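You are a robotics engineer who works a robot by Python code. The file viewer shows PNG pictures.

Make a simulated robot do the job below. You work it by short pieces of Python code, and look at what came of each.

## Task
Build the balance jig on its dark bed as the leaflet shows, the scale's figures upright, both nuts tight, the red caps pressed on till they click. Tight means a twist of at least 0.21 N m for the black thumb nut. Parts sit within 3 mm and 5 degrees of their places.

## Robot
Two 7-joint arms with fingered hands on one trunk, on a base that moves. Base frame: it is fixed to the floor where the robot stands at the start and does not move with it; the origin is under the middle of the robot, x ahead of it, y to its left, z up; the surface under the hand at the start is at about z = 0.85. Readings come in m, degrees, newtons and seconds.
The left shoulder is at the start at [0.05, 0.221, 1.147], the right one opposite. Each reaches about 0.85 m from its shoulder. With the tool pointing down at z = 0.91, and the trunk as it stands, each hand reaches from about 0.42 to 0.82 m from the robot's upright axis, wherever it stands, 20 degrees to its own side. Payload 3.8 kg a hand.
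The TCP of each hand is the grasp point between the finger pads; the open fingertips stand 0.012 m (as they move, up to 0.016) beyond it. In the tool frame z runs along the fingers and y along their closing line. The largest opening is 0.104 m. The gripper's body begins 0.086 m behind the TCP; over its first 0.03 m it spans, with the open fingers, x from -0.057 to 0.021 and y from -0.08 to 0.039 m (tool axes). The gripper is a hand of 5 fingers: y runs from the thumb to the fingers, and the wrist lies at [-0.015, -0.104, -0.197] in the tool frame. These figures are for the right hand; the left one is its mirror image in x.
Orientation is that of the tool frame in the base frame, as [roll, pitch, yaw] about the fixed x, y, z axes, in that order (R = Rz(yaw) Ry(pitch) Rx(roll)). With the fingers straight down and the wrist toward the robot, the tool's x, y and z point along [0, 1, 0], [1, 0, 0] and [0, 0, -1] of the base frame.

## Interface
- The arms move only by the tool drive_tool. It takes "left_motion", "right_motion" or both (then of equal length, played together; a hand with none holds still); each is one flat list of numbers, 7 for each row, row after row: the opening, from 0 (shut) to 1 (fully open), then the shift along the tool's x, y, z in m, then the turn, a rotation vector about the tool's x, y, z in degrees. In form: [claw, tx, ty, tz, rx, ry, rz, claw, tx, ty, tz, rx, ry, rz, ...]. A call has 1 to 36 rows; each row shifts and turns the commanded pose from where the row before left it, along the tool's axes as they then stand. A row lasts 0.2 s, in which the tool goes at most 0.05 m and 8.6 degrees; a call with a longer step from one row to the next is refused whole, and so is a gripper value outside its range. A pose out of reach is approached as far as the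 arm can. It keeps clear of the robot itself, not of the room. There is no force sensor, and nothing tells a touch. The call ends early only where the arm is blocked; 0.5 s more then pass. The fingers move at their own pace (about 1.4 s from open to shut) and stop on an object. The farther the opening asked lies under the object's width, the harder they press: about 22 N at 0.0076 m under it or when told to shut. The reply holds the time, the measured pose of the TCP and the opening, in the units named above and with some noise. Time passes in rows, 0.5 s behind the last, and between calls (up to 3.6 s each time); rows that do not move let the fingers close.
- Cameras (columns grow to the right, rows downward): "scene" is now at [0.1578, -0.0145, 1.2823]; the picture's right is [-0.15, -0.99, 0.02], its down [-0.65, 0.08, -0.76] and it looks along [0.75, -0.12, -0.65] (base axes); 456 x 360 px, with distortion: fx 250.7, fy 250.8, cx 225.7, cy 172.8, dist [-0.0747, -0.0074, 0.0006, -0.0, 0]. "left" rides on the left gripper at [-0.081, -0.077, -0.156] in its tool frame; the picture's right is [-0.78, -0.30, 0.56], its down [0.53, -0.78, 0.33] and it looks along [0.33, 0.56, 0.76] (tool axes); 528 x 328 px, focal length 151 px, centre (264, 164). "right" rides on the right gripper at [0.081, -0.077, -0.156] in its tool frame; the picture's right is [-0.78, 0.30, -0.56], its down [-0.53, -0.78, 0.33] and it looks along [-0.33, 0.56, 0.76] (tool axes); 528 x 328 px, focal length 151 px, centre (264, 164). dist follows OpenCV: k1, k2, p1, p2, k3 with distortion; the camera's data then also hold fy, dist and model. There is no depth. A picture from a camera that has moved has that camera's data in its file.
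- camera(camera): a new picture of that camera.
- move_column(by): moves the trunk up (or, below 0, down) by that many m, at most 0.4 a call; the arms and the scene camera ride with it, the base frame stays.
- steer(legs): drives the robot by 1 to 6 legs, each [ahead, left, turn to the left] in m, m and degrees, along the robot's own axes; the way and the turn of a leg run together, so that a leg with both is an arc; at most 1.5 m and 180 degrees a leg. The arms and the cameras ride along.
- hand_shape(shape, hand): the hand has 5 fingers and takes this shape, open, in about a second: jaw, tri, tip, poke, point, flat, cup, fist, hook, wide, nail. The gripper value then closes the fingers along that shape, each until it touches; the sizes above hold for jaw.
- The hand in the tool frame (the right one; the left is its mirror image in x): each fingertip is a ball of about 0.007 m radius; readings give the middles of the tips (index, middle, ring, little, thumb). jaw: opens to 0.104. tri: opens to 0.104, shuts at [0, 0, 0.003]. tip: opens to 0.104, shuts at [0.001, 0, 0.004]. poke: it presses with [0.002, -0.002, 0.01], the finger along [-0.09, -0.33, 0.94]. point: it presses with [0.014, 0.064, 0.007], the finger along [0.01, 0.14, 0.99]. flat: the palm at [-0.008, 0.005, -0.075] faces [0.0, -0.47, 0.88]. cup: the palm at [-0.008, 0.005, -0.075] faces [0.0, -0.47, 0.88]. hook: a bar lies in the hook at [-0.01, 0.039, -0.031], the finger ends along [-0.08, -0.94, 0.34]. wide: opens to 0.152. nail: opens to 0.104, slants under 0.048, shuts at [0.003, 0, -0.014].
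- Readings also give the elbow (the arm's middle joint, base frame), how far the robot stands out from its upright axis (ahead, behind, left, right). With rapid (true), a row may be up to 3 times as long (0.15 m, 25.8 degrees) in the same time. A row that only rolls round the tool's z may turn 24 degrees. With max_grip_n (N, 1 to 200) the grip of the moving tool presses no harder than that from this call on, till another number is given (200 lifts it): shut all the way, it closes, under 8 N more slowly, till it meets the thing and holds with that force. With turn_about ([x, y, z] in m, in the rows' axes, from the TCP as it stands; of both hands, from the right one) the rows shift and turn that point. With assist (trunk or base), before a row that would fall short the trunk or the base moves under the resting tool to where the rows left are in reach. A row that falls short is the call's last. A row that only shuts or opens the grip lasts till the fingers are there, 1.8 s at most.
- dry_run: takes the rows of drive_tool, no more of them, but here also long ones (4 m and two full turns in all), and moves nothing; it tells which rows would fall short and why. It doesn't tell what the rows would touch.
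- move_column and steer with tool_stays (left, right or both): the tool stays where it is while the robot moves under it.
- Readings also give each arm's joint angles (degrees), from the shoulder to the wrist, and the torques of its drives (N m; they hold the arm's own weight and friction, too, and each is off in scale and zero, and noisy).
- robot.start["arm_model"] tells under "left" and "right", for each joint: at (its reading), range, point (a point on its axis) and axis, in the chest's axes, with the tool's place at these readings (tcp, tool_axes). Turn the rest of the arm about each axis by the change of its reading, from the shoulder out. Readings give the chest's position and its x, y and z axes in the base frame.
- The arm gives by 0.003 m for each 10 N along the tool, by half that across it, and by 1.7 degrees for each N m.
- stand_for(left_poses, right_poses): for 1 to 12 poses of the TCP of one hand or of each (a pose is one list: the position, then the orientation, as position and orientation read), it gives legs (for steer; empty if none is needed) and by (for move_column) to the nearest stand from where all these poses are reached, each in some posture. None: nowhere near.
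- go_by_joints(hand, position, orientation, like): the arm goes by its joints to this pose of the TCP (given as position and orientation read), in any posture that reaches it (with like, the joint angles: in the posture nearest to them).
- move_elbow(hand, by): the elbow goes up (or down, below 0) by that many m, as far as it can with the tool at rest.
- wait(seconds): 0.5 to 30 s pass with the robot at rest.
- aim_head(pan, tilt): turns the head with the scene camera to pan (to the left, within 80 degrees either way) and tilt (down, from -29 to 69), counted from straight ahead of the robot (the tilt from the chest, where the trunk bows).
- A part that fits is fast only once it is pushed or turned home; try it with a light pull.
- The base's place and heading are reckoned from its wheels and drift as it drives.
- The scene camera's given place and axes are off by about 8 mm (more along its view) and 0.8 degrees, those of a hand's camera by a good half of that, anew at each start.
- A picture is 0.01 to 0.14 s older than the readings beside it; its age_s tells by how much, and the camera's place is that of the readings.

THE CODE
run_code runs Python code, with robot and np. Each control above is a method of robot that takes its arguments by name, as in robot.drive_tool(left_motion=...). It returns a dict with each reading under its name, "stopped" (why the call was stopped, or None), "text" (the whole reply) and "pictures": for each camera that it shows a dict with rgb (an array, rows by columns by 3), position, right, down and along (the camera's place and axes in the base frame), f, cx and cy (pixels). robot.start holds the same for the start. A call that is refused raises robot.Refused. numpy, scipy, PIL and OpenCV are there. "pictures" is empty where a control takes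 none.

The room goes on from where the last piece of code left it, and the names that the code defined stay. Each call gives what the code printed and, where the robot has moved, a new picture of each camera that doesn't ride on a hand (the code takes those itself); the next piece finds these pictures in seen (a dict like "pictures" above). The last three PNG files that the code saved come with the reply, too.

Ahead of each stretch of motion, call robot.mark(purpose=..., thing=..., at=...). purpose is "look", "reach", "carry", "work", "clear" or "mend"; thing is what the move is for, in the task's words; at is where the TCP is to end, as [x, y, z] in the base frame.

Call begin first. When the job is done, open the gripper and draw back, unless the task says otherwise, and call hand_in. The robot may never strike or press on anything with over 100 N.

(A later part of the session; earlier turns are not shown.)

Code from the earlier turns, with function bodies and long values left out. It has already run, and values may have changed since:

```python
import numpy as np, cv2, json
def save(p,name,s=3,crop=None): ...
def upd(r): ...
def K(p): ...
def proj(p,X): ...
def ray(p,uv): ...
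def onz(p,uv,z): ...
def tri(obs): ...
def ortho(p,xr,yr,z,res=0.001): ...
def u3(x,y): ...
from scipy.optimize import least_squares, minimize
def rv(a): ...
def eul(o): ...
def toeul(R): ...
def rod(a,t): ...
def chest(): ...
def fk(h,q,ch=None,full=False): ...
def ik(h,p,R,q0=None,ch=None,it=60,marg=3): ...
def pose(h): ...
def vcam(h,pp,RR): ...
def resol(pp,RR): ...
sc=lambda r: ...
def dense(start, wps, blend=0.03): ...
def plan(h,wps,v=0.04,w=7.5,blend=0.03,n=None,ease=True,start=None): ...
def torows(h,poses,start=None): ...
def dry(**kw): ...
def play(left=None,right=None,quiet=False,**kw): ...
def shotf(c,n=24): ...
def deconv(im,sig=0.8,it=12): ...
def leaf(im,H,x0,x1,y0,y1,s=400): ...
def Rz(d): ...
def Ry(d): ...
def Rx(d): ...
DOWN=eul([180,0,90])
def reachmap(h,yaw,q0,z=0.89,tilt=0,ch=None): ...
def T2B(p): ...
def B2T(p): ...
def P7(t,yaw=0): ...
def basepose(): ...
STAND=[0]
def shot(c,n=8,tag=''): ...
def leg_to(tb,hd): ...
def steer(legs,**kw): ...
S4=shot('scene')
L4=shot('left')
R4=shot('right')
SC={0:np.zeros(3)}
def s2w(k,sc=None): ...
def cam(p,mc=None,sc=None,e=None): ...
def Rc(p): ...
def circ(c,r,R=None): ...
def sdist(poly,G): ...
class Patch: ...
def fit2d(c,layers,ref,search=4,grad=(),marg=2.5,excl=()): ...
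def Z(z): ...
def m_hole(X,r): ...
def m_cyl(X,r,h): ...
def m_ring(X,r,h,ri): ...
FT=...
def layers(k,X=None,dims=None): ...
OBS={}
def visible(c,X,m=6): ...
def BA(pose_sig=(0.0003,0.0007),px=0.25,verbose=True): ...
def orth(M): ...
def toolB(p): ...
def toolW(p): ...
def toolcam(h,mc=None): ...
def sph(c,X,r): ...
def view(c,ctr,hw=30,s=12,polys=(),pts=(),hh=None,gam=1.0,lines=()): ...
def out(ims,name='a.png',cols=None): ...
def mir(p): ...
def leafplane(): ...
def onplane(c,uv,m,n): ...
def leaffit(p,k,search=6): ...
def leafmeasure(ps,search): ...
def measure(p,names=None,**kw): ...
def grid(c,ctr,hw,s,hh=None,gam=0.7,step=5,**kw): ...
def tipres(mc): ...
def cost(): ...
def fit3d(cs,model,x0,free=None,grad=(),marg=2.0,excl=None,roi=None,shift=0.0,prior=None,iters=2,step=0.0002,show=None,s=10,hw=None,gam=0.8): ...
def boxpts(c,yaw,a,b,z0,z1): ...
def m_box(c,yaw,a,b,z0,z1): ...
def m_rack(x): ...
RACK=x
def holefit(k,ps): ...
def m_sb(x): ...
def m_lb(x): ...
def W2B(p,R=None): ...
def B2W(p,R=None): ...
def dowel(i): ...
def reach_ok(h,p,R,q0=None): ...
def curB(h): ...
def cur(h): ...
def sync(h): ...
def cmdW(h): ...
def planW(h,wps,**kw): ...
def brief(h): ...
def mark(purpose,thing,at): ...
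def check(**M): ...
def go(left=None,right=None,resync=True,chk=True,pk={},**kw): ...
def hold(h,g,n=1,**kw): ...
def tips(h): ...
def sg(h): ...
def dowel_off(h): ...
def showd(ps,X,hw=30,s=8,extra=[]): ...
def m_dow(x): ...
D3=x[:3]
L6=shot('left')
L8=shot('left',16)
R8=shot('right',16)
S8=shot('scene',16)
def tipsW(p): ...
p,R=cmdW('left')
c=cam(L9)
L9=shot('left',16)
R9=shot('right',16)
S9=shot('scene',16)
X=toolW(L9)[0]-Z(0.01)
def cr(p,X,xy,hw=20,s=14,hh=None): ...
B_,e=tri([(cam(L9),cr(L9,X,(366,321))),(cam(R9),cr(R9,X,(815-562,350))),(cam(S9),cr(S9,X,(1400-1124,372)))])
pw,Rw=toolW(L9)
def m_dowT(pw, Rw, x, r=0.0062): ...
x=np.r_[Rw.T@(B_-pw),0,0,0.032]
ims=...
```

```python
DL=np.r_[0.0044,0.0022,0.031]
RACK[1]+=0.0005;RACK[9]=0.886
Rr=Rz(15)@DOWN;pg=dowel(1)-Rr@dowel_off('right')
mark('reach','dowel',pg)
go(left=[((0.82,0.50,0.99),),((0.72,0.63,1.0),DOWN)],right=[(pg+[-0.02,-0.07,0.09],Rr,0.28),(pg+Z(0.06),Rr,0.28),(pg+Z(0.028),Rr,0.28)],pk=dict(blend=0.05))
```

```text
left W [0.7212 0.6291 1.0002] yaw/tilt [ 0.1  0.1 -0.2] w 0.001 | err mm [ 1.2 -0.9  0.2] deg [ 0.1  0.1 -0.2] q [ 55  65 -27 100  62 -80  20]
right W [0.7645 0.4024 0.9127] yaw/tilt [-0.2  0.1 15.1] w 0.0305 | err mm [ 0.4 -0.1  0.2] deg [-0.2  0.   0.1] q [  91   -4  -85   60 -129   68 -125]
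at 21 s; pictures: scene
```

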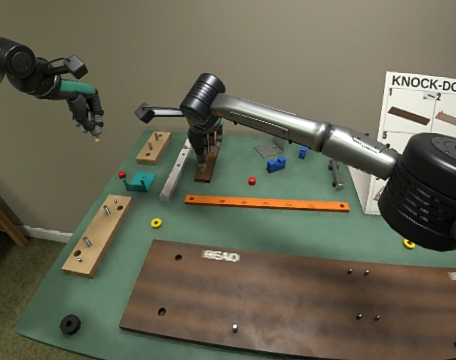

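```python
L10=shot('left');R10=shot('right');S10=shot('scene')
for p in(L10,S10,R10): measure(p,search=1,qmax=0.4)
BA()
x,sd=fit3d([cam(p) for p in(R10,L4,R4,L10,S4)],m_dow,np.r_[dowel(1),0.0063,0.8615],shift=0.12,show='a.png',s=14,grad=(0,),marg=1.5)
print(x,sd*1e3,fit3d.D,dowel(1));D1=x[:3];brief('right')
save(L10,'b.png',2.5)
```

```text
26 left  yel1(0.2,0.1|0.24) red2(0.7,0.0|0.45)X barL(-0.1,0.3|0.43)X sb1(0.2,-0.2|0.36) sb2(0.2,-0.9|0.78)X lb2(1.6,0.7|0.40)X bm1(-0.2,0.0|0.30) bm2(-0.0,0.1|0.21)
28 scene  hFL(0.0,-0.1|0.25) hNL(0.1,-0.2|0.48)X yel1(-0.0,0.0|0.19) yel2(-0.2,0.6|0.66)X red1(-0.0,0.0|0.29) red2(0.0,-0.1|0.34) red3(-4.9,-1.5|0.69)X nut1(-0.1,0.3|0.26) barL(-0.0,0.1|0.28) barR(0.0,0.1|0.21) sb1(0.1,-0.1|0.22) sb2(0.2,-0.0|0.35) lb2(0.2,-0.0|0.33) lb1(0.1,-0.1|0.44)X bm1(0.1,0.1|0.24) bm2(0.0,0.1|0.18)
27 right  yel1(-1.8,1.6|0.24) red1(-0.4,-0.2|0.34) red2(-0.5,0.9|0.37) barL(-0.7,0.6|0.30) sb1(-0.0,0.3|0.37) sb2(-0.4,0.0|0.46)X bm1(-0.5,-0.1|0.24) bm2(-0.5,0.0|0.20)
left [ 4.9 -2.9 10.2] [-0.14  0.12  0.14] +- [0.5 0.5 0.7] [0.08 0.08 0.07]
right [ 0.8 -0.3  8.9] [-0.17 -0.3   0.09] +- [0.4 0.4 0.5] [0.05 0.06 0.05]
scene [ -1.9   6.5 -15.5] [-0.39 -0.36 -0.2 ] +- [0.7 0.8 0.5] [0.07 0.06 0.04]
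{0: ([0.0, 0.0], np.float64(0.0)), 1: ([-1.5, -7.4], np.float64(-0.83))}
n 241 median 0.099 bad []
[0.7659 0.4008 0.8855 0.0068 0.8635] [0.1572 0.1156 0.2433 0.0638 0.8551] [[ 0.121  -0.1859]
 [ 0.2003 -0.0914]
 [ 0.0045 -0.1015]
 [ 0.1162  0.1661]
 [-0.0835  0.0856]] [0.7663 0.4006 0.886 ]
right W [0.7645 0.4024 0.9127] yaw/tilt [-0.2  0.1 15.1] w 0.0305 | err mm [ 0.4 -0.1  0.2] deg [-0.2  0.   0.1] q [  91   -4  -85   60 -129   68 -125]
at 21 s; pictures: a.png, b.png
```

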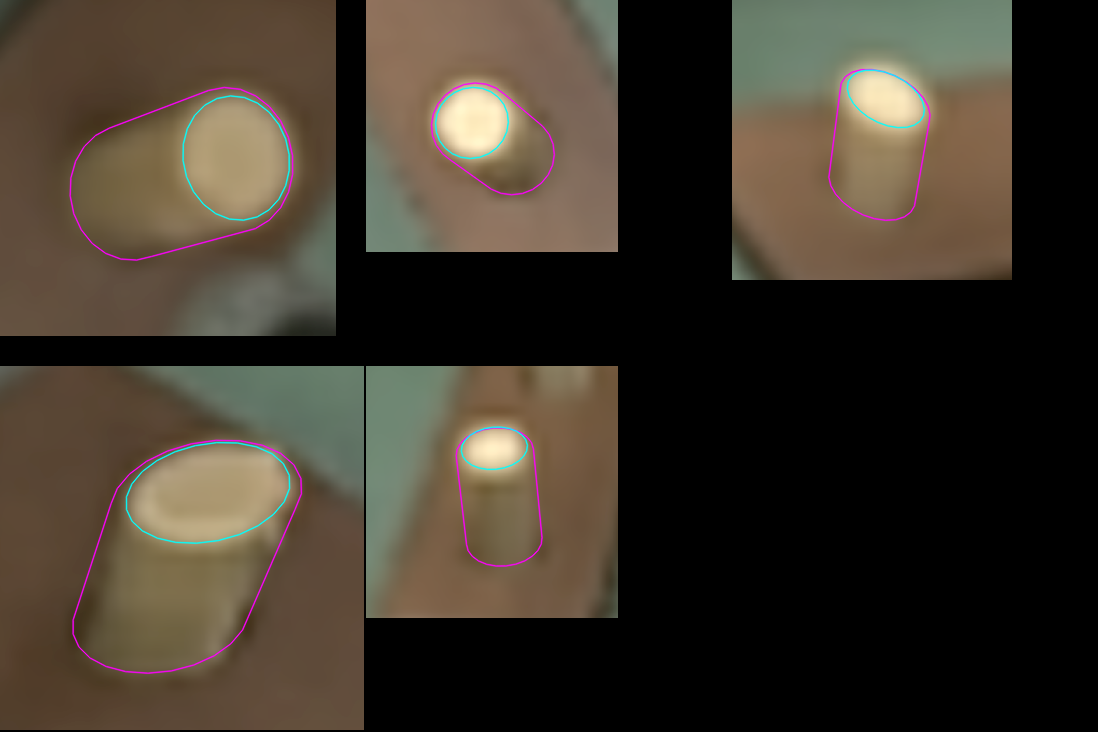

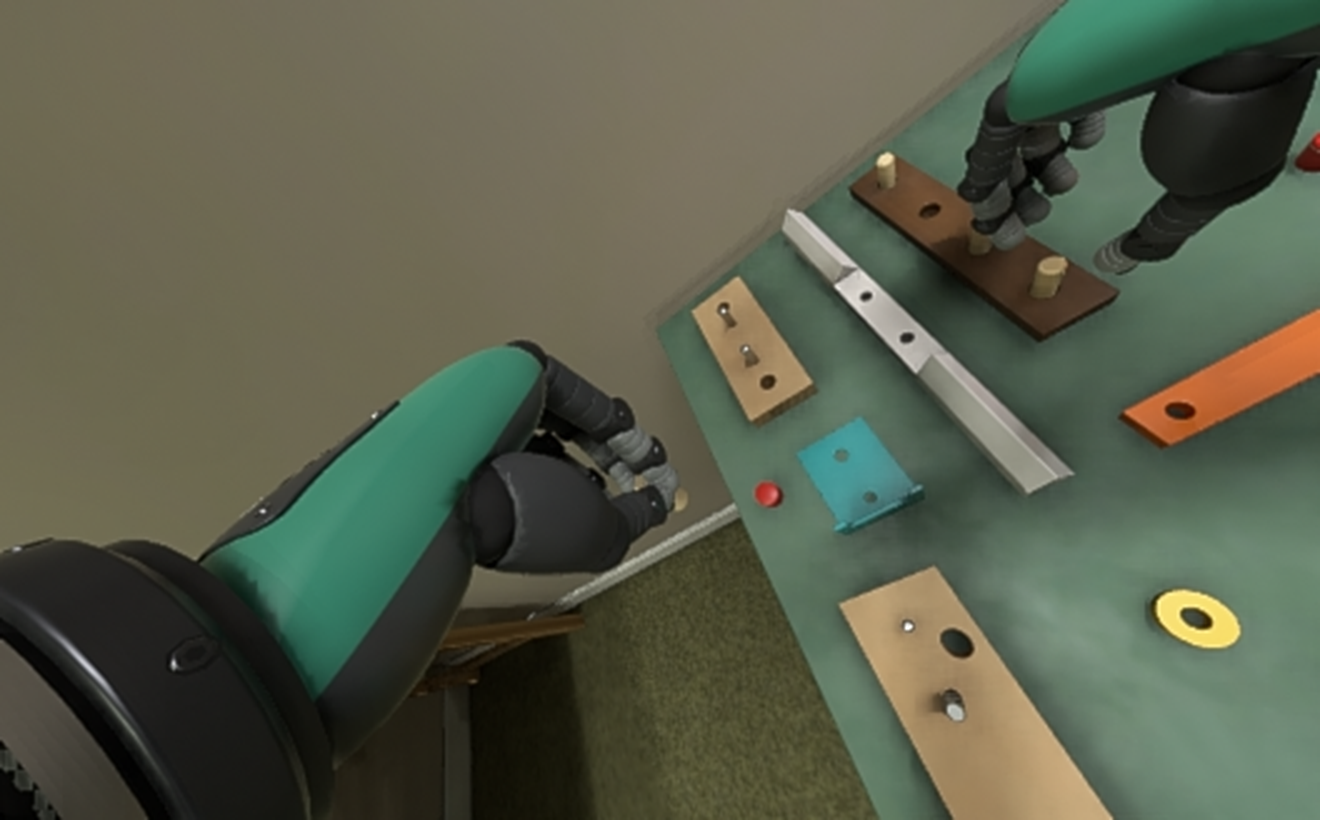

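```python
pg=D1-Rr@np.array([-0.0018,0.0013,-0.002])
go(right=[(pg,Rr,0.28)],pk=dict(v=0.012))
hold('right',0.04,2,max_grip_n=12)
print(tips('right'),tips('left'))
L11=shot('left');R11=shot('right')
ims=[view(cam(p),proj(cam(p),D1)[0],20,12,[m_cyl(D1,0.006,0.024)[0]],gam=0.7) for p in(R11,L11)]
ims+=[view(p,(268,196),20,12,gam=0.7) for p in(L9,L11)]
out(ims,cols=2)
```

```text
right W [0.764  0.4019 0.8846] yaw/tilt [ 0.4 -0.1 14.6] w 0.0305 | err mm [-0.1 -0.3  1.1] deg [ 0.4 -0.  -0.4] q [  88   -4  -87   60 -130   65 -124]
right W [0.764  0.4019 0.8846] yaw/tilt [ 0.4 -0.1 14.6] w 0.007 | err mm [-0.1 -0.3  1. ] deg [ 0.4 -0.  -0.4] q [  88   -4  -87   60 -130   65 -124]
[[ 0.0055  0.0071  0.0025]
 [-0.0108  0.0117  0.0043]
 [-0.028   0.0061  0.0002]
 [-0.0418  0.0076 -0.0117]
 [ 0.0007 -0.0064  0.0018]] [[-0.0066  0.0027  0.0037]
 [ 0.0126  0.0122  0.0056]
 [ 0.027   0.0033 -0.0002]
 [ 0.0415  0.0043 -0.0124]
 [-0.0002 -0.0025  0.0015]]
at 24 s; pictures: scene, a.png
```

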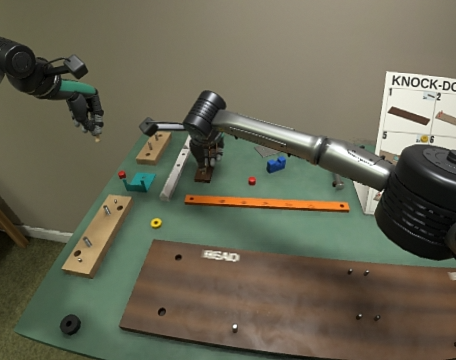

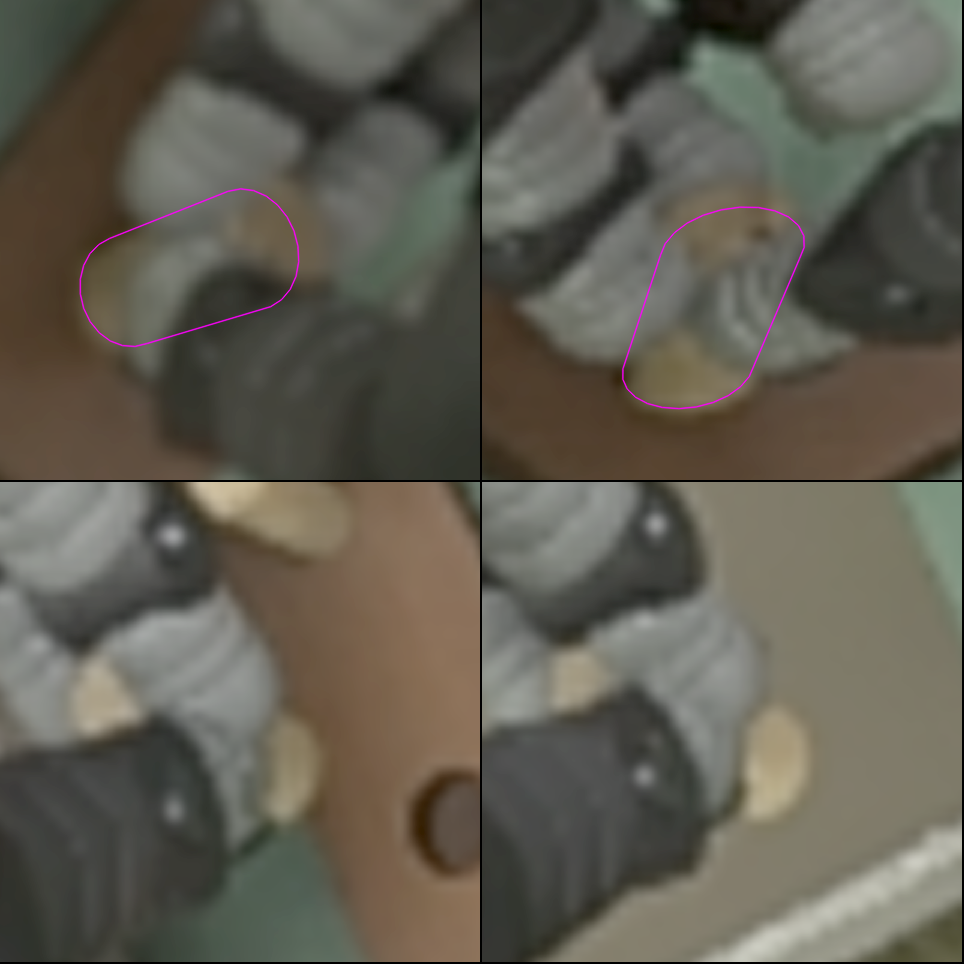

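```python
p,R=cmdW('right')
mark('carry','dowel',(0.49,-0.095,0.93))
sync('right');ps=planW('right',[(p+Z(0.016),R,0.04)],v=0.007,ease=False)
ps+=planW('right',[(p+Z(0.05),R),(p+[-0.02,-0.07,0.09],Rz(5)@DOWN)],start=ps[-1],v=0.03)
play(right=ps)
def goto(u,v,hd=0,**kw):
    # true stand in the table frame
    A,t=s2w(STAND[0]);b=W2B([u,v,0]);return steer([leg_to(b,hd-np.degrees(np.arctan2(A[1,0],A[0,0])))],**kw)
goto(-0.03,0.10)
upd(robot.aim_head(pan=18,tilt=36))
print(tips('right'),tips('left'))
```

```text
right W [0.7441 0.3324 0.9744] yaw/tilt [0.1 0.  5.4] w 0.0043 | err mm [-0.1  0.2  0.9] deg [0.1 0.  0.4] q [  99   10  -86   80 -124   78 -112]
base T [-0.0292  0.1038  0.    ] hd -19.6 stopped None dt 2.5
[[ 0.0055  0.0091  0.0042]
 [-0.0111  0.0109  0.0041]
 [-0.0269  0.0039  0.0001]
 [-0.0418  0.0056 -0.0126]
 [-0.0003 -0.0105  0.0032]] [[-0.007   0.0033  0.0033]
 [ 0.0106  0.0131  0.0058]
 [ 0.0271  0.0028  0.0001]
 [ 0.0422  0.0026 -0.0119]
 [-0.0002 -0.0025  0.0015]]
at 30 s; pictures: scene
```

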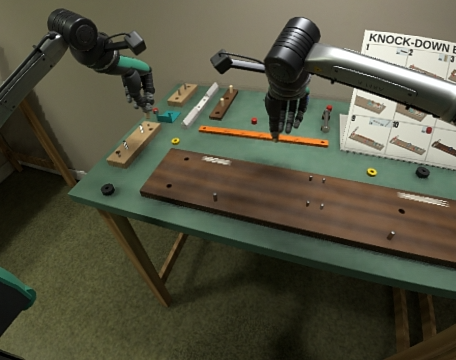

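```python
def relocal(ps,search=6,verbose=True):
    k=STAND[0]
    if k not in SC: SC[k]=SC[max(j for j in SC if j<k)].copy()
    for it,sr in enumerate((search,1)):
        for p in ps: measure(p,search=sr,qmax=0.42,show=False)
        loc(ps,verbose and it==1)
def loc(ps,verbose=True):
    # stand correction and small picture errors, with the map and the mounts fixed
    k=ps[0]['stand'];ob=[[(FT[n][0],uv) for (i,n),uv in OBS.items() if i==p['id'] and n in FT] for p in ps]
    def f(x):
        sc=dict(SC);sc[k]=x[:3];r=[]
        for j,(p,o) in enumerate(zip(ps,ob)):
            e=x[3+6*j:9+6*j];r.append(e/np.repeat((0.0003,0.0007),3))
            if o:
                d=((proj(cam(p,None,sc,e),[a for a,_ in o])-np.array([b for _,b in o]))/0.25).ravel();r.append(d)
        return np.concatenate(r)
    x=np.r_[SC[k],np.zeros(6*len(ps))]
    x=least_squares(f,x,loss='soft_l1',x_scale=0.001).x
    r=least_squares(f,x,loss='cauchy',f_scale=2,x_scale=0.001);SC[k]=r.x[:3].copy()
    for j,p in enumerate(ps): p['e']=r.x[3+6*j:9+6*j].copy()
    if verbose:
        print('stand',k,(SC[k][:2]*1e3).round(1),np.degrees(SC[k][2]).round(2),'base W',B2W(basepose()[0]))
        for p in ps: print(' ',p['cam'],{n:(proj(cam(p),FT[n][0])[0]-uv).round(1).tolist() for (i,n),uv in OBS.items() if i==p['id'] and n in FT})
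L12=shot('left',12);R12=shot('right',12);S12=shot('scene',12)
relocal([L12,R12,S12])
ims=[]
for q in(L12,R12):
    X=toolW(q)[0]-Z(0.012)
    ims+=[view(cam(p),proj(cam(p),X)[0],20,12,gam=0.7) for p in(q,S12,R12 if q is L12 else L12)]
out(ims,cols=3);brief('left');brief('right')
```

```text
stand 2 [-0.9 -5.9] -0.7 base W [-0.0305  0.1049  0.    ]
  left {'yel1': [-0.1, -0.1], 'red1': [-0.0, -0.0], 'barL': [-0.1, 0.1], 'sb1': [-0.0, -0.0], 'bm1': [0.1, -0.1], 'bm2': [0.0, 0.0]}
  right {'hFL': [0.4, -0.3], 'hFR': [0.2, 0.0], 'yel1': [-0.2, 0.1], 'red1': [-0.0, 0.1], 'yel2': [0.2, 0.1], 'barL': [-0.2, -0.0], 'bm1': [-0.1, 0.1], 'bm2': [-0.1, 0.1]}
  scene {'hFL': [-0.0, 0.0], 'hNL': [-0.2, -0.0], 'hFR': [0.1, 0.2], 'yel1': [-0.1, -0.1], 'yel2': [-0.1, -0.1], 'red1': [-0.0, -0.0], 'nut1': [-0.1, 0.2], 'nut2': [0.1, -0.1], 'lb1': [0.2, -0.0], 'sb1': [0.0, -0.1], 'lb2': [0.1, -0.0], 'bm1': [-0.0, -0.2]}
left W [0.5299 0.4821 1.0009] yaw/tilt [ 0.2  0.1 -0.1] w 0.0001 | err mm [-2.6 -0.1  0.9] deg [0.2 0.1 0.2] q [ 55  65 -27 100  62 -80  20]
right W [0.5542 0.1862 0.9731] yaw/tilt [-0.1 -0.   5.3] w 0.0027 | err mm [-0.6  2.  -0.5] deg [-0.1 -0.1  0.7] q [  99   10  -86   80 -124   78 -112]
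at 30 s; pictures: a.png
```

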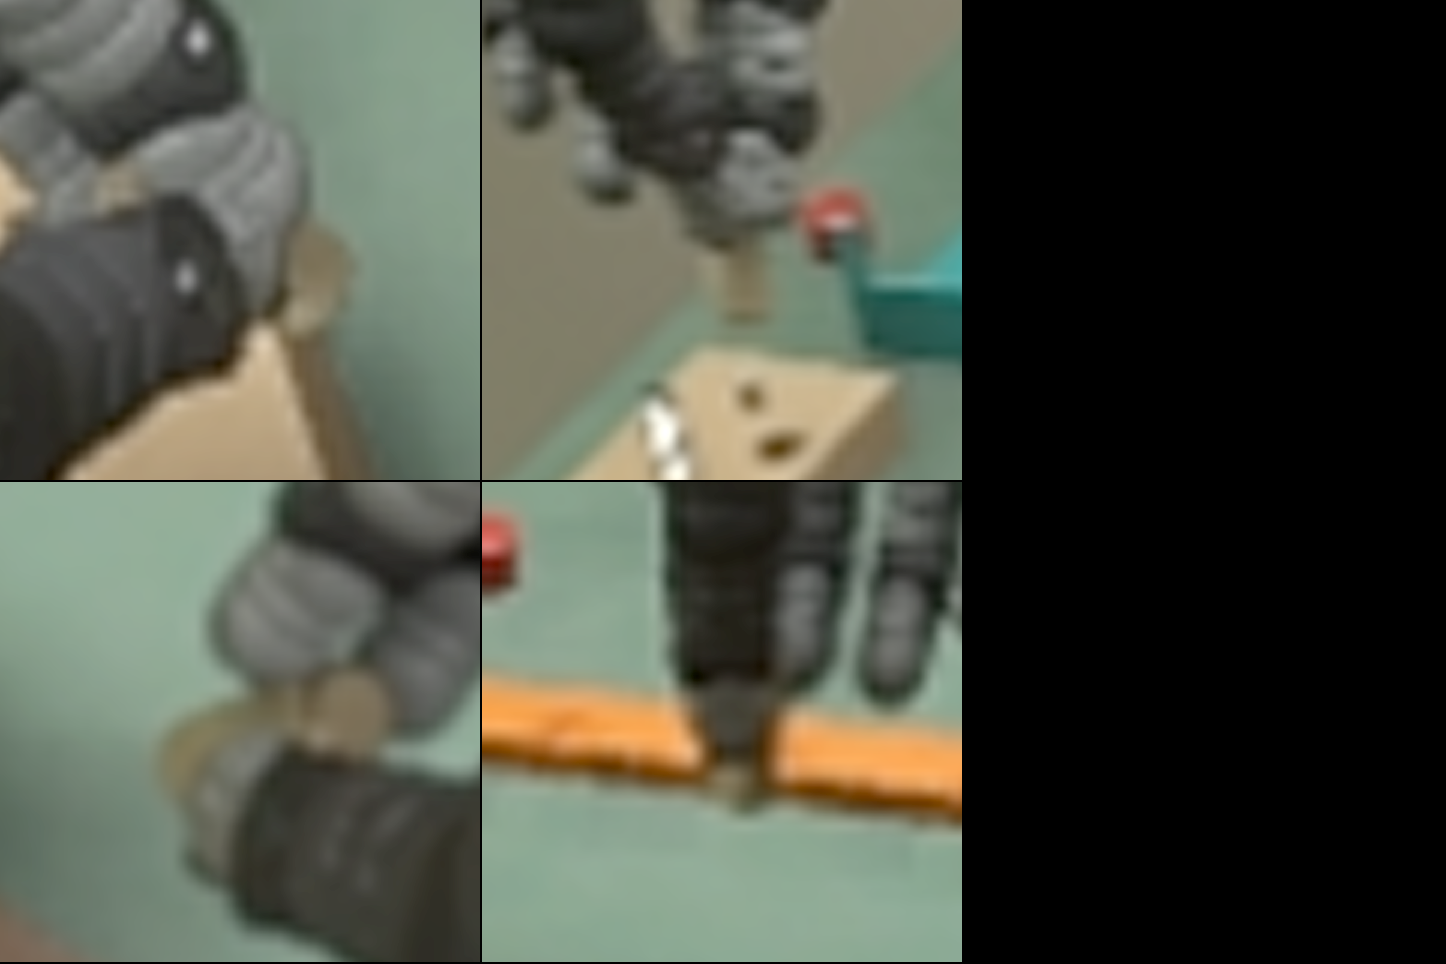

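```python
def showT(q,ps,xs,name='a.png',hw=18,s=15):
    pw,Rw=toolW(q);X=pw-Z(0.014);ims=[]
    for xx in xs: ims+=[view(cam(p),proj(cam(p),X)[0],hw,s,m_dowT(pw,Rw,xx) if xx is not None else [],gam=0.7) for p in ps]
    out(ims,name,cols=len(ps))
X=toolW(L12)[0]-Z(0.012);pw,Rw=toolW(L12)
B_,e=tri([(cam(L12),cr(L12,X,(313,280),s=12)),(cam(S12),cr(S12,X,(745-482,313),s=12))]);print(Rw.T@(B_-pw),e)
xl=np.r_[Rw.T@(B_-pw),4,0,0.032]
showT(L12,[L12,S12,L10,S10][:2],[xl,xl+[0,0,0,4,-4,0]],'a.png')
X=toolW(R12)[0]-Z(0.012);pw,Rw=toolW(R12)
B_,e=tri([(cam(R12),cr(R12,X,(205,770-482),s=12)),(cam(S12),cr(S12,X,(738-482,793-482),s=12))]);print(Rw.T@(B_-pw),e)
xr=np.r_[Rw.T@(B_-pw),0,0,0.032]
showT(R12,[R12,S12],[xr,xr+[0,0,0,4,0,0]],'b.png')
```

```text
[ 0.0009 -0.0005  0.0272] [array([ 0.2, -0.2]), array([-0.2,  0. ])]
[-0.004   0.0003  0.0272] [array([-0.3,  0. ]), array([ 0.2, -0.1])]
at 30 s; pictures: a.png, b.png
```

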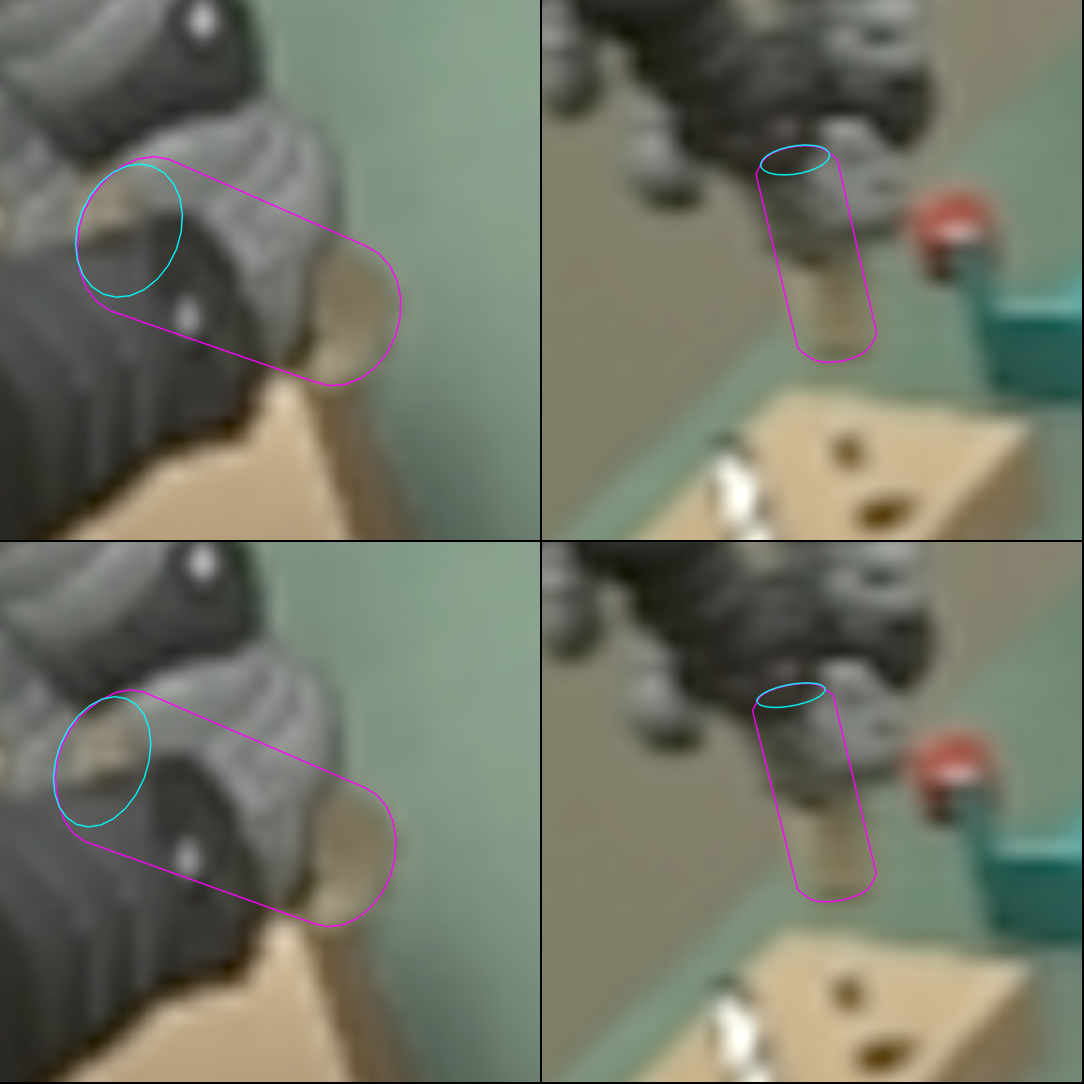

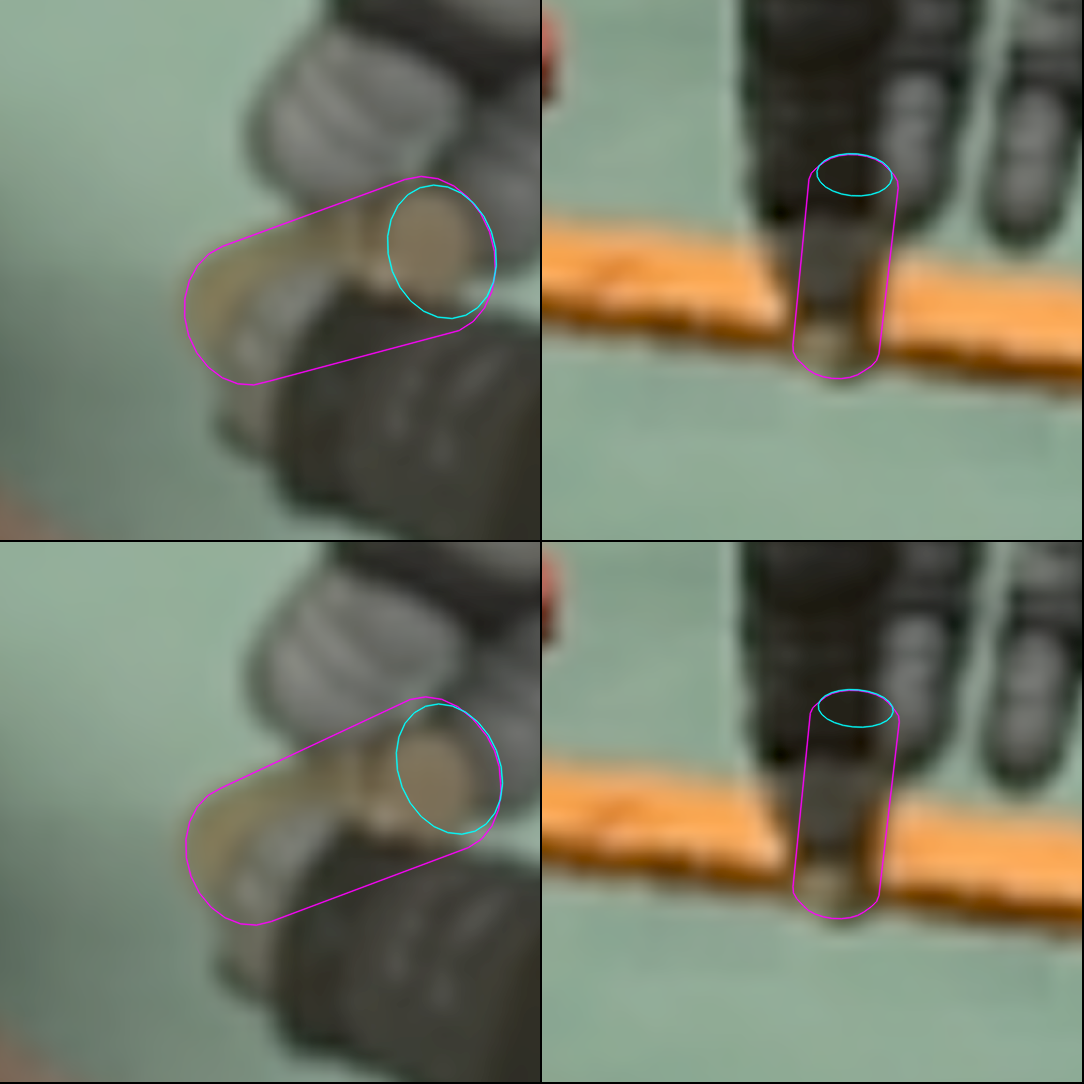

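```python
def place_pose(x,target,yaw):
    Q=Rx(x[3])@Ry(x[4]);R=Rz(yaw)@DOWN@Q.T
    return np.array(target)-R@x[:3],R
xl=np.r_[0.0009,-0.0005,0.0272,7,-4,0.030]
H_=FT['hFL'][0];p,R=place_pose(xl,H_+Z(0.006),0)
mark('carry','dowel',p-Z(0.02))
go(left=[(p+Z(0.04),R),(p,R)],pk=dict(blend=0.03))
L13=shot('left',12);R13=shot('right',12);S13=shot('scene',12)
for q in(L13,R13,S13): measure(q,[k for k in FT if FT[k][1]!='leaf' and k!='hFL'],search=1,qmax=0.42,show=False)
loc([L12,R12,S12,L13,R13,S13],False)
def showH(q,ps,xs,Hs,name='a.png',hw=18,s=15):
    pw,Rw=toolW(q);X=pw-Z(0.02);ims=[]
    for xx in xs:
        for p in ps:
            c=cam(p);sc=np.linalg.norm(proj(c,X+Z(0.01))[0]-proj(c,X)[0]);k=2 if sc>8 else 1
            ims.append(view(c,proj(c,X)[0],hw*k,s//k,m_dowT(pw,Rw,xx,0.006)+[circ(H,0.006) for H in Hs] if xx is not None else [],gam=0.7))
    out(ims,name,cols=len(ps))
showH(L13,[L13,R13,S13],[None,xl],[H_],s=16,hw=17)
```

```text
left W [0.5187 0.3906 0.9064] yaw/tilt [ 3.8 -6.8 -0.6] w 0.0001 | err mm [ 1.3 -0.3  0.4] deg [-0.1  0.2 -0.3] q [ 42  62 -34 116  40 -70  39]
at 31 s; pictures: scene, a.png
```

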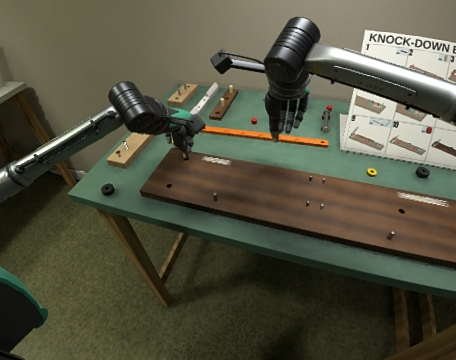

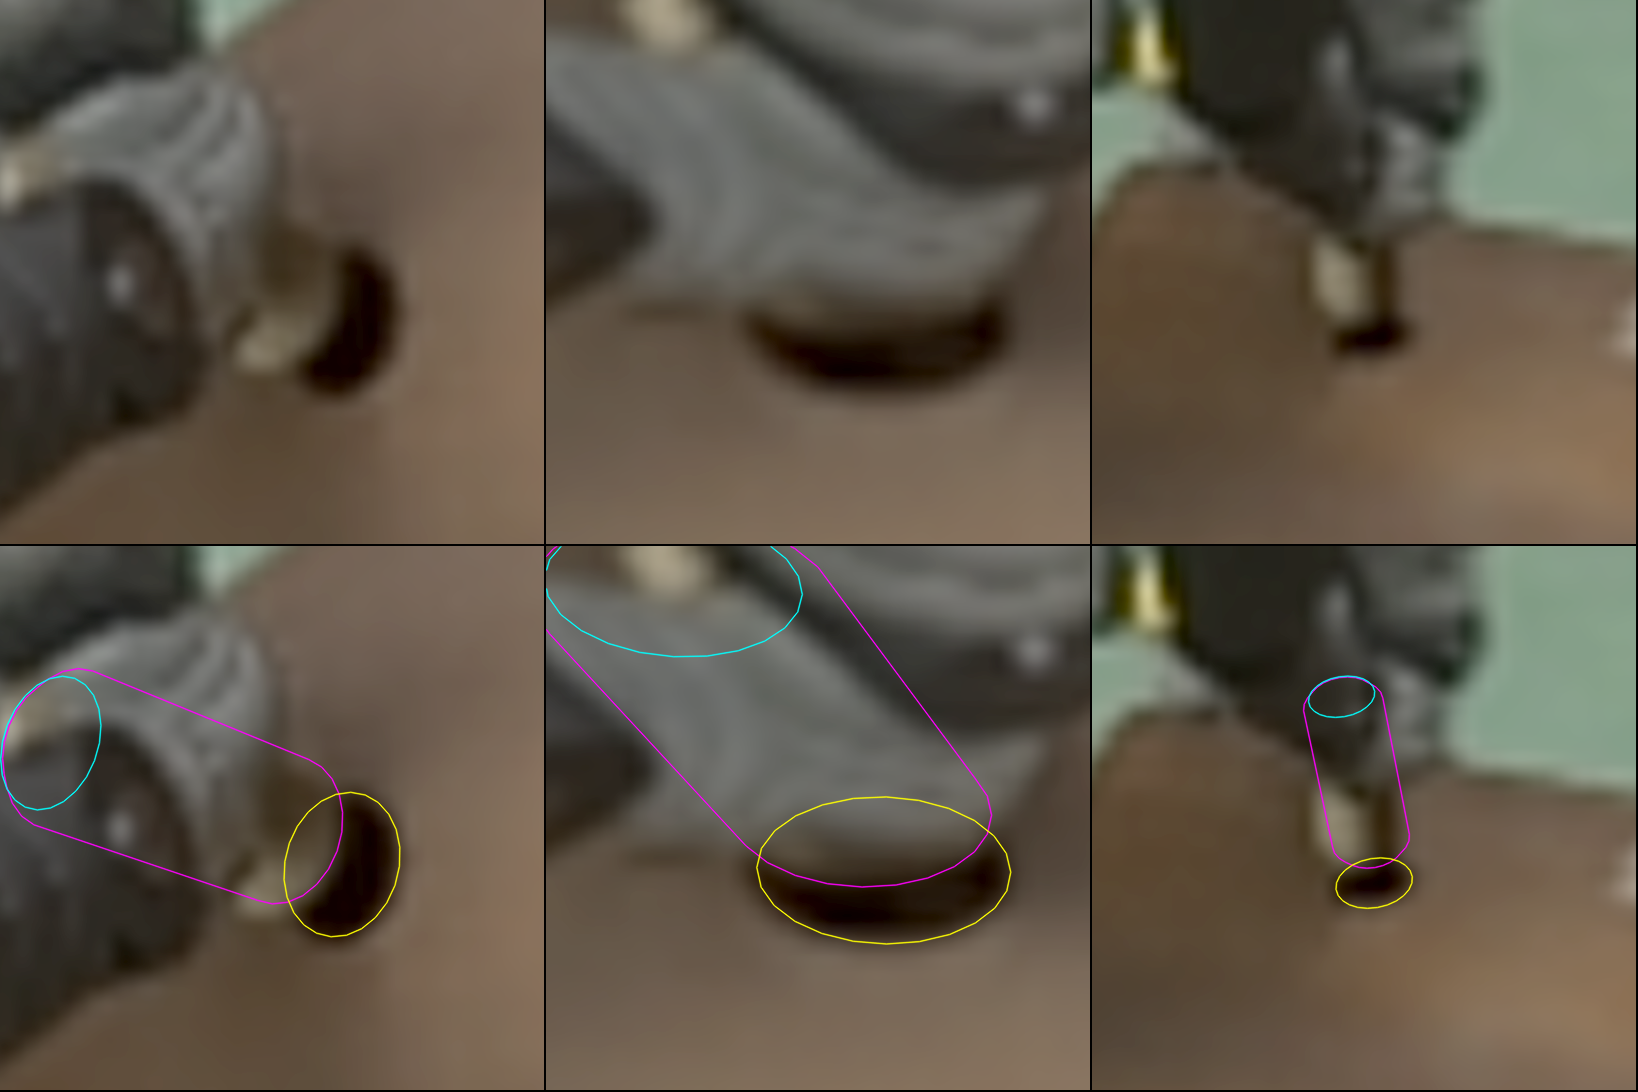

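```python
def reshift(q,x,obs):
    pw,Rw=toolW(q);b=pw+Rw@x[:3]
    B_,e=tri([(cam(p),proj(cam(p),b)[0]+d) for p,d in obs]);y=x.copy();y[:3]=Rw.T@(B_-pw);print('moved',((B_-b)*1e3).round(1),e);return y
xl2=reshift(L13,xl,[(L13,(-0.1,1.0)),(R13,(-0.6,-1.0)),(S13,(-0.75,0))])
print(xl2)
L14=shot('left',12);R14=shot('right',12);S14=shot('scene',12)
for q in(L14,R14,S14): measure(q,[k for k in FT if FT[k][1]!='leaf' and k!='hFL'],search=1,qmax=0.42,show=False)
loc([L12,R12,S12,L13,R13,S13,L14,R14,S14],False)
showH(L14,[L14,R14,S14],[None,xl2],[H_],s=16,hw=17);brief('left')
pw,Rw=toolW(L14);print((pw+Rw@xl2[:3]-H_)*1e3)
```

```text
moved [ 0.6  2.3 -1.7] [array([-0.5, -0.3]), array([-0.4,  0.1]), array([0.1, 0.2])]
[ 0.003  -0.0001  0.0291  7.     -4.      0.03  ]
left W [0.5184 0.3907 0.9064] yaw/tilt [ 3.8 -6.8 -0.6] w 0.0001 | err mm [ 1.3 -0.3  0.4] deg [-0.1  0.2 -0.3] q [ 42  62 -34 116  40 -70  39]
[1.6312 1.9984 4.6451]
at 31 s; pictures: a.png
```

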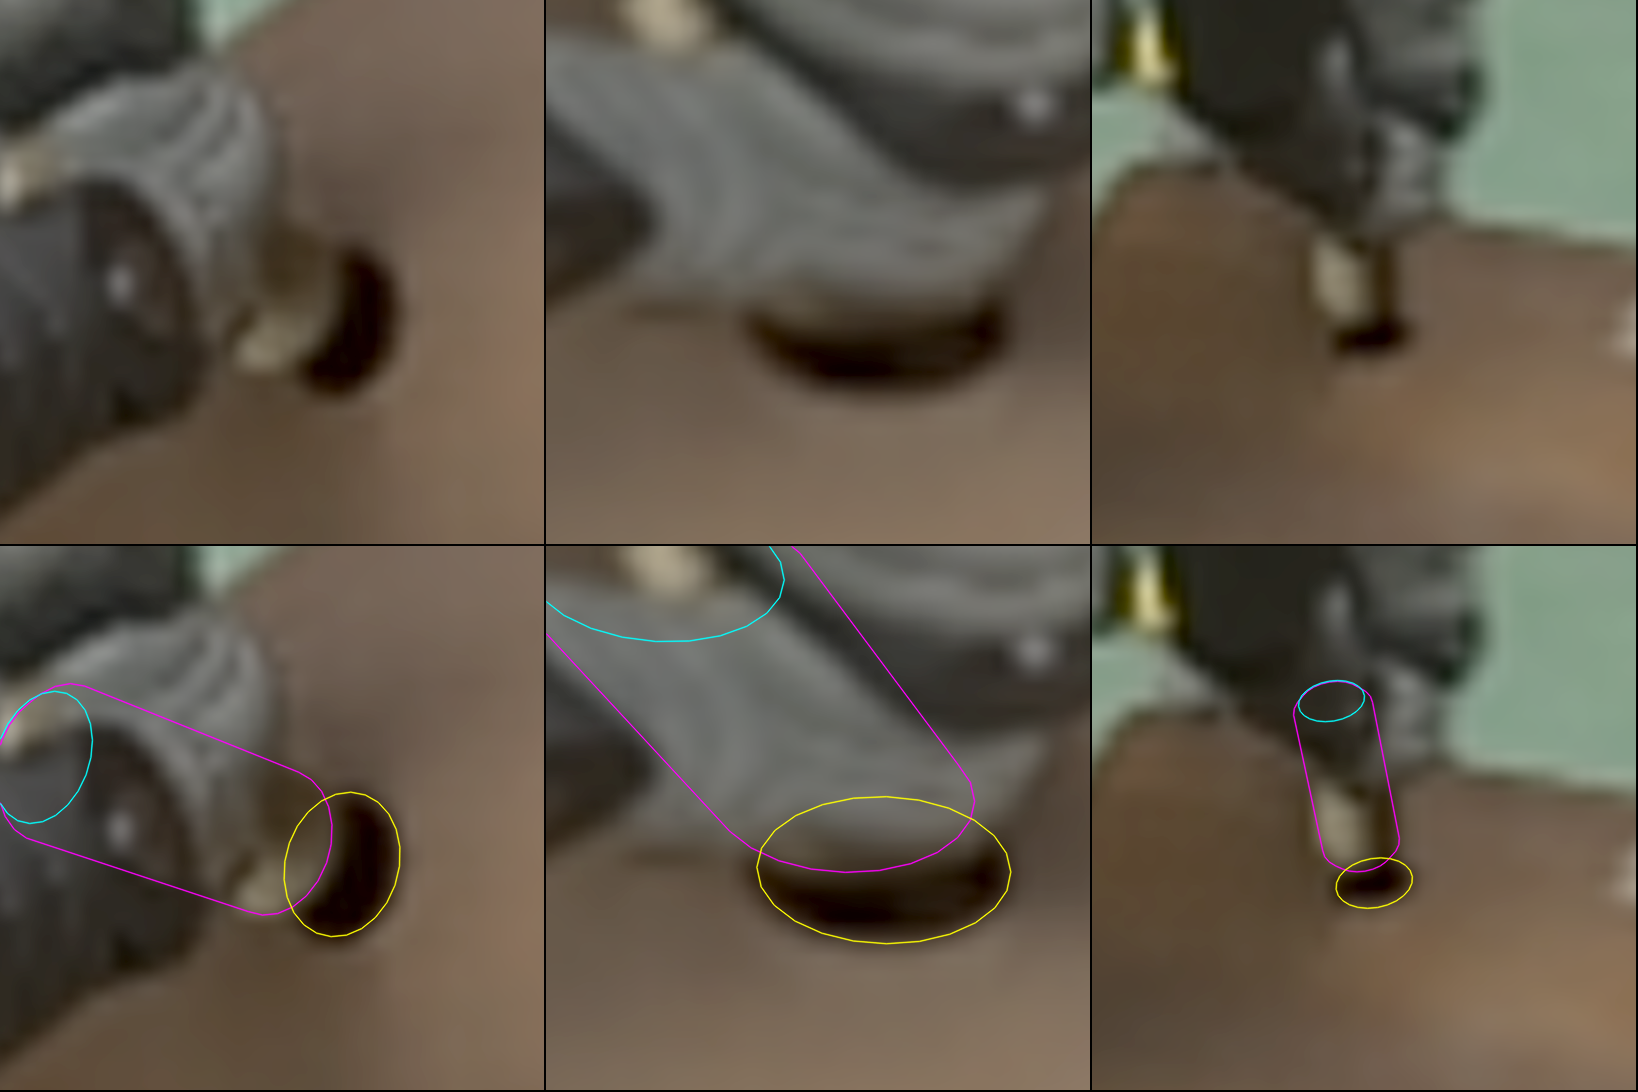

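```python
xl2=reshift(L14,xl,[(L14,(-0.05,1.0)),(S14,(-0.75,0))]);print(xl2)
pw,Rw=toolW(L14);off=pw+Rw@xl2[:3]-H_;print(off*1e3)
p0=pw-off   # tool place with the dowel's end on the hole's mouth
mark('work','dowel',p0-Z(0.015))
go(left=[(p0+Z(0.002),Rw),(p0-Z(0.005),Rw)],pk=dict(v=0.003,blend=0.002))
L15=shot('left',12);S15=shot('scene',12);R15=shot('right',12)
showH(L15,[L15,R15,S15],[None,xl2],[H_],s=16,hw=17);print(tips('left'))
```

```text
moved [-1.7  0.6  1. ] [array([-0.4,  0.2]), array([0.2, 0.1])]
[ 0.0015 -0.0021  0.0261  7.     -4.      0.03  ]
[-0.6506  0.3096  7.3325]
left W [0.5185 0.3869 0.8976] yaw/tilt [ 3.8 -7.3 -0.4] w 0.0001 | err mm [-0.6 -3.4  3.6] deg [-0.  -0.5  0.2] q [ 41  62 -34 115  38 -68  40]
[[-0.0047  0.0036  0.0031]
 [ 0.0137  0.0142  0.0052]
 [ 0.0271  0.0028  0.0001]
 [ 0.0422  0.0026 -0.0119]
 [ 0.0008 -0.0002  0.0013]]
at 33 s; pictures: scene, a.png
```

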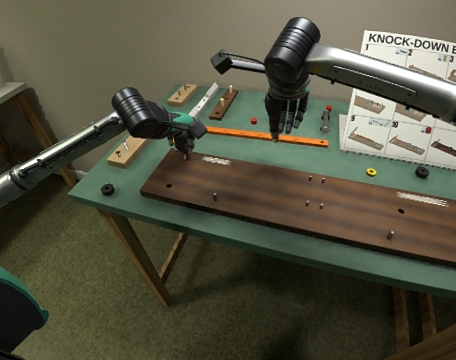

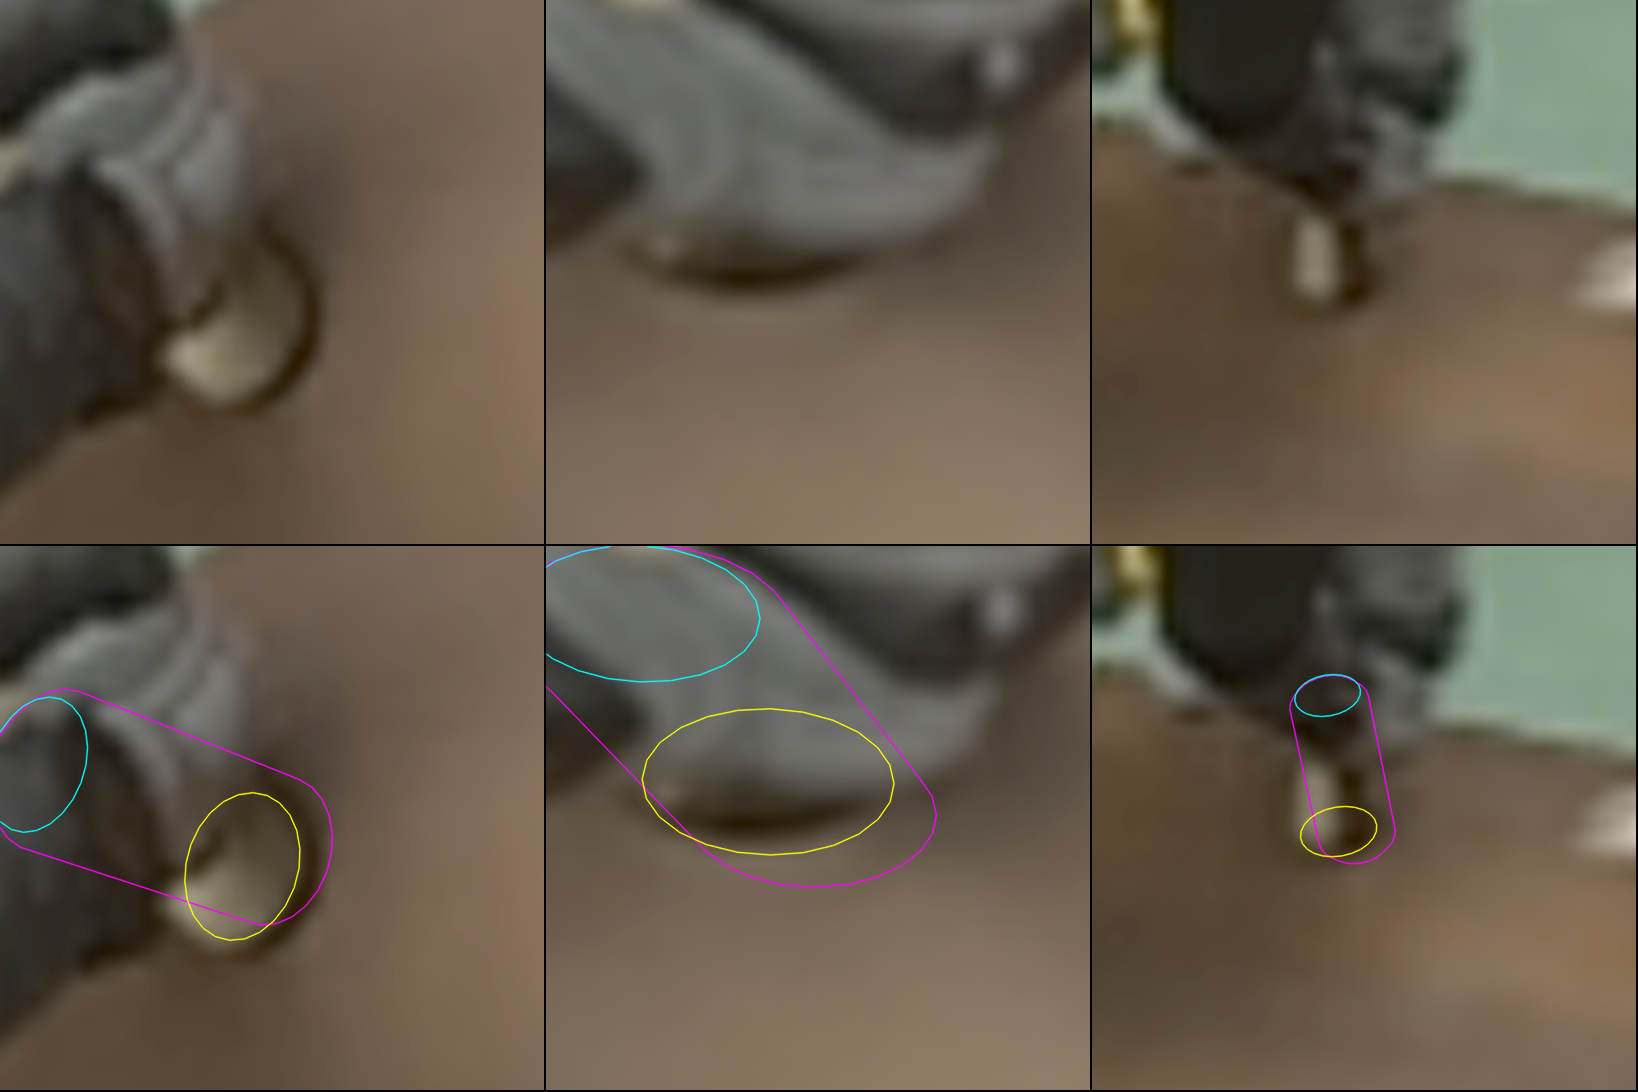

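```python
p,R=cmdW('left')
go(left=[(p+[-0.002,0.0035,0],R),(p+[-0.0022,0.004,-0.005],R)],resync=False,pk=dict(v=0.002,blend=0.001))
L15=shot('left',12);S15=shot('scene',12);R15=shot('right',12)
def showU(ps,Hh,h,name='a.png',hw=17,s=16):
    ims=[]
    for o in(0,1):
        for p in ps:
            c=cam(p);X=Hh+Z(h/2);sc=np.linalg.norm(proj(c,X+Z(0.01))[0]-proj(c,X)[0]);k=2 if sc>8 else 1
            ims.append(view(c,proj(c,X)[0],hw*k,s//k,m_cyl(Hh+Z(h),0.006,h) if o else [],gam=0.7))
    out(ims,name,cols=len(ps))
showU([L15,R15,S15],H_,0.024);print(tips('left'))
```

```text
left W [0.5166 0.3895 0.8945] yaw/tilt [ 3.6 -7.6 -0.4] w 0.0001 | err mm [-0.3 -4.8  5.4] deg [-0.3 -0.8  0.1] q [ 40  62 -34 116  38 -67  40]
[[-0.0048  0.0031  0.0028]
 [ 0.0133  0.0134  0.0079]
 [ 0.0271  0.0028  0.0001]
 [ 0.0422  0.0026 -0.0119]
 [ 0.0008 -0.0002  0.0013]]
at 35 s; pictures: scene, a.png
```

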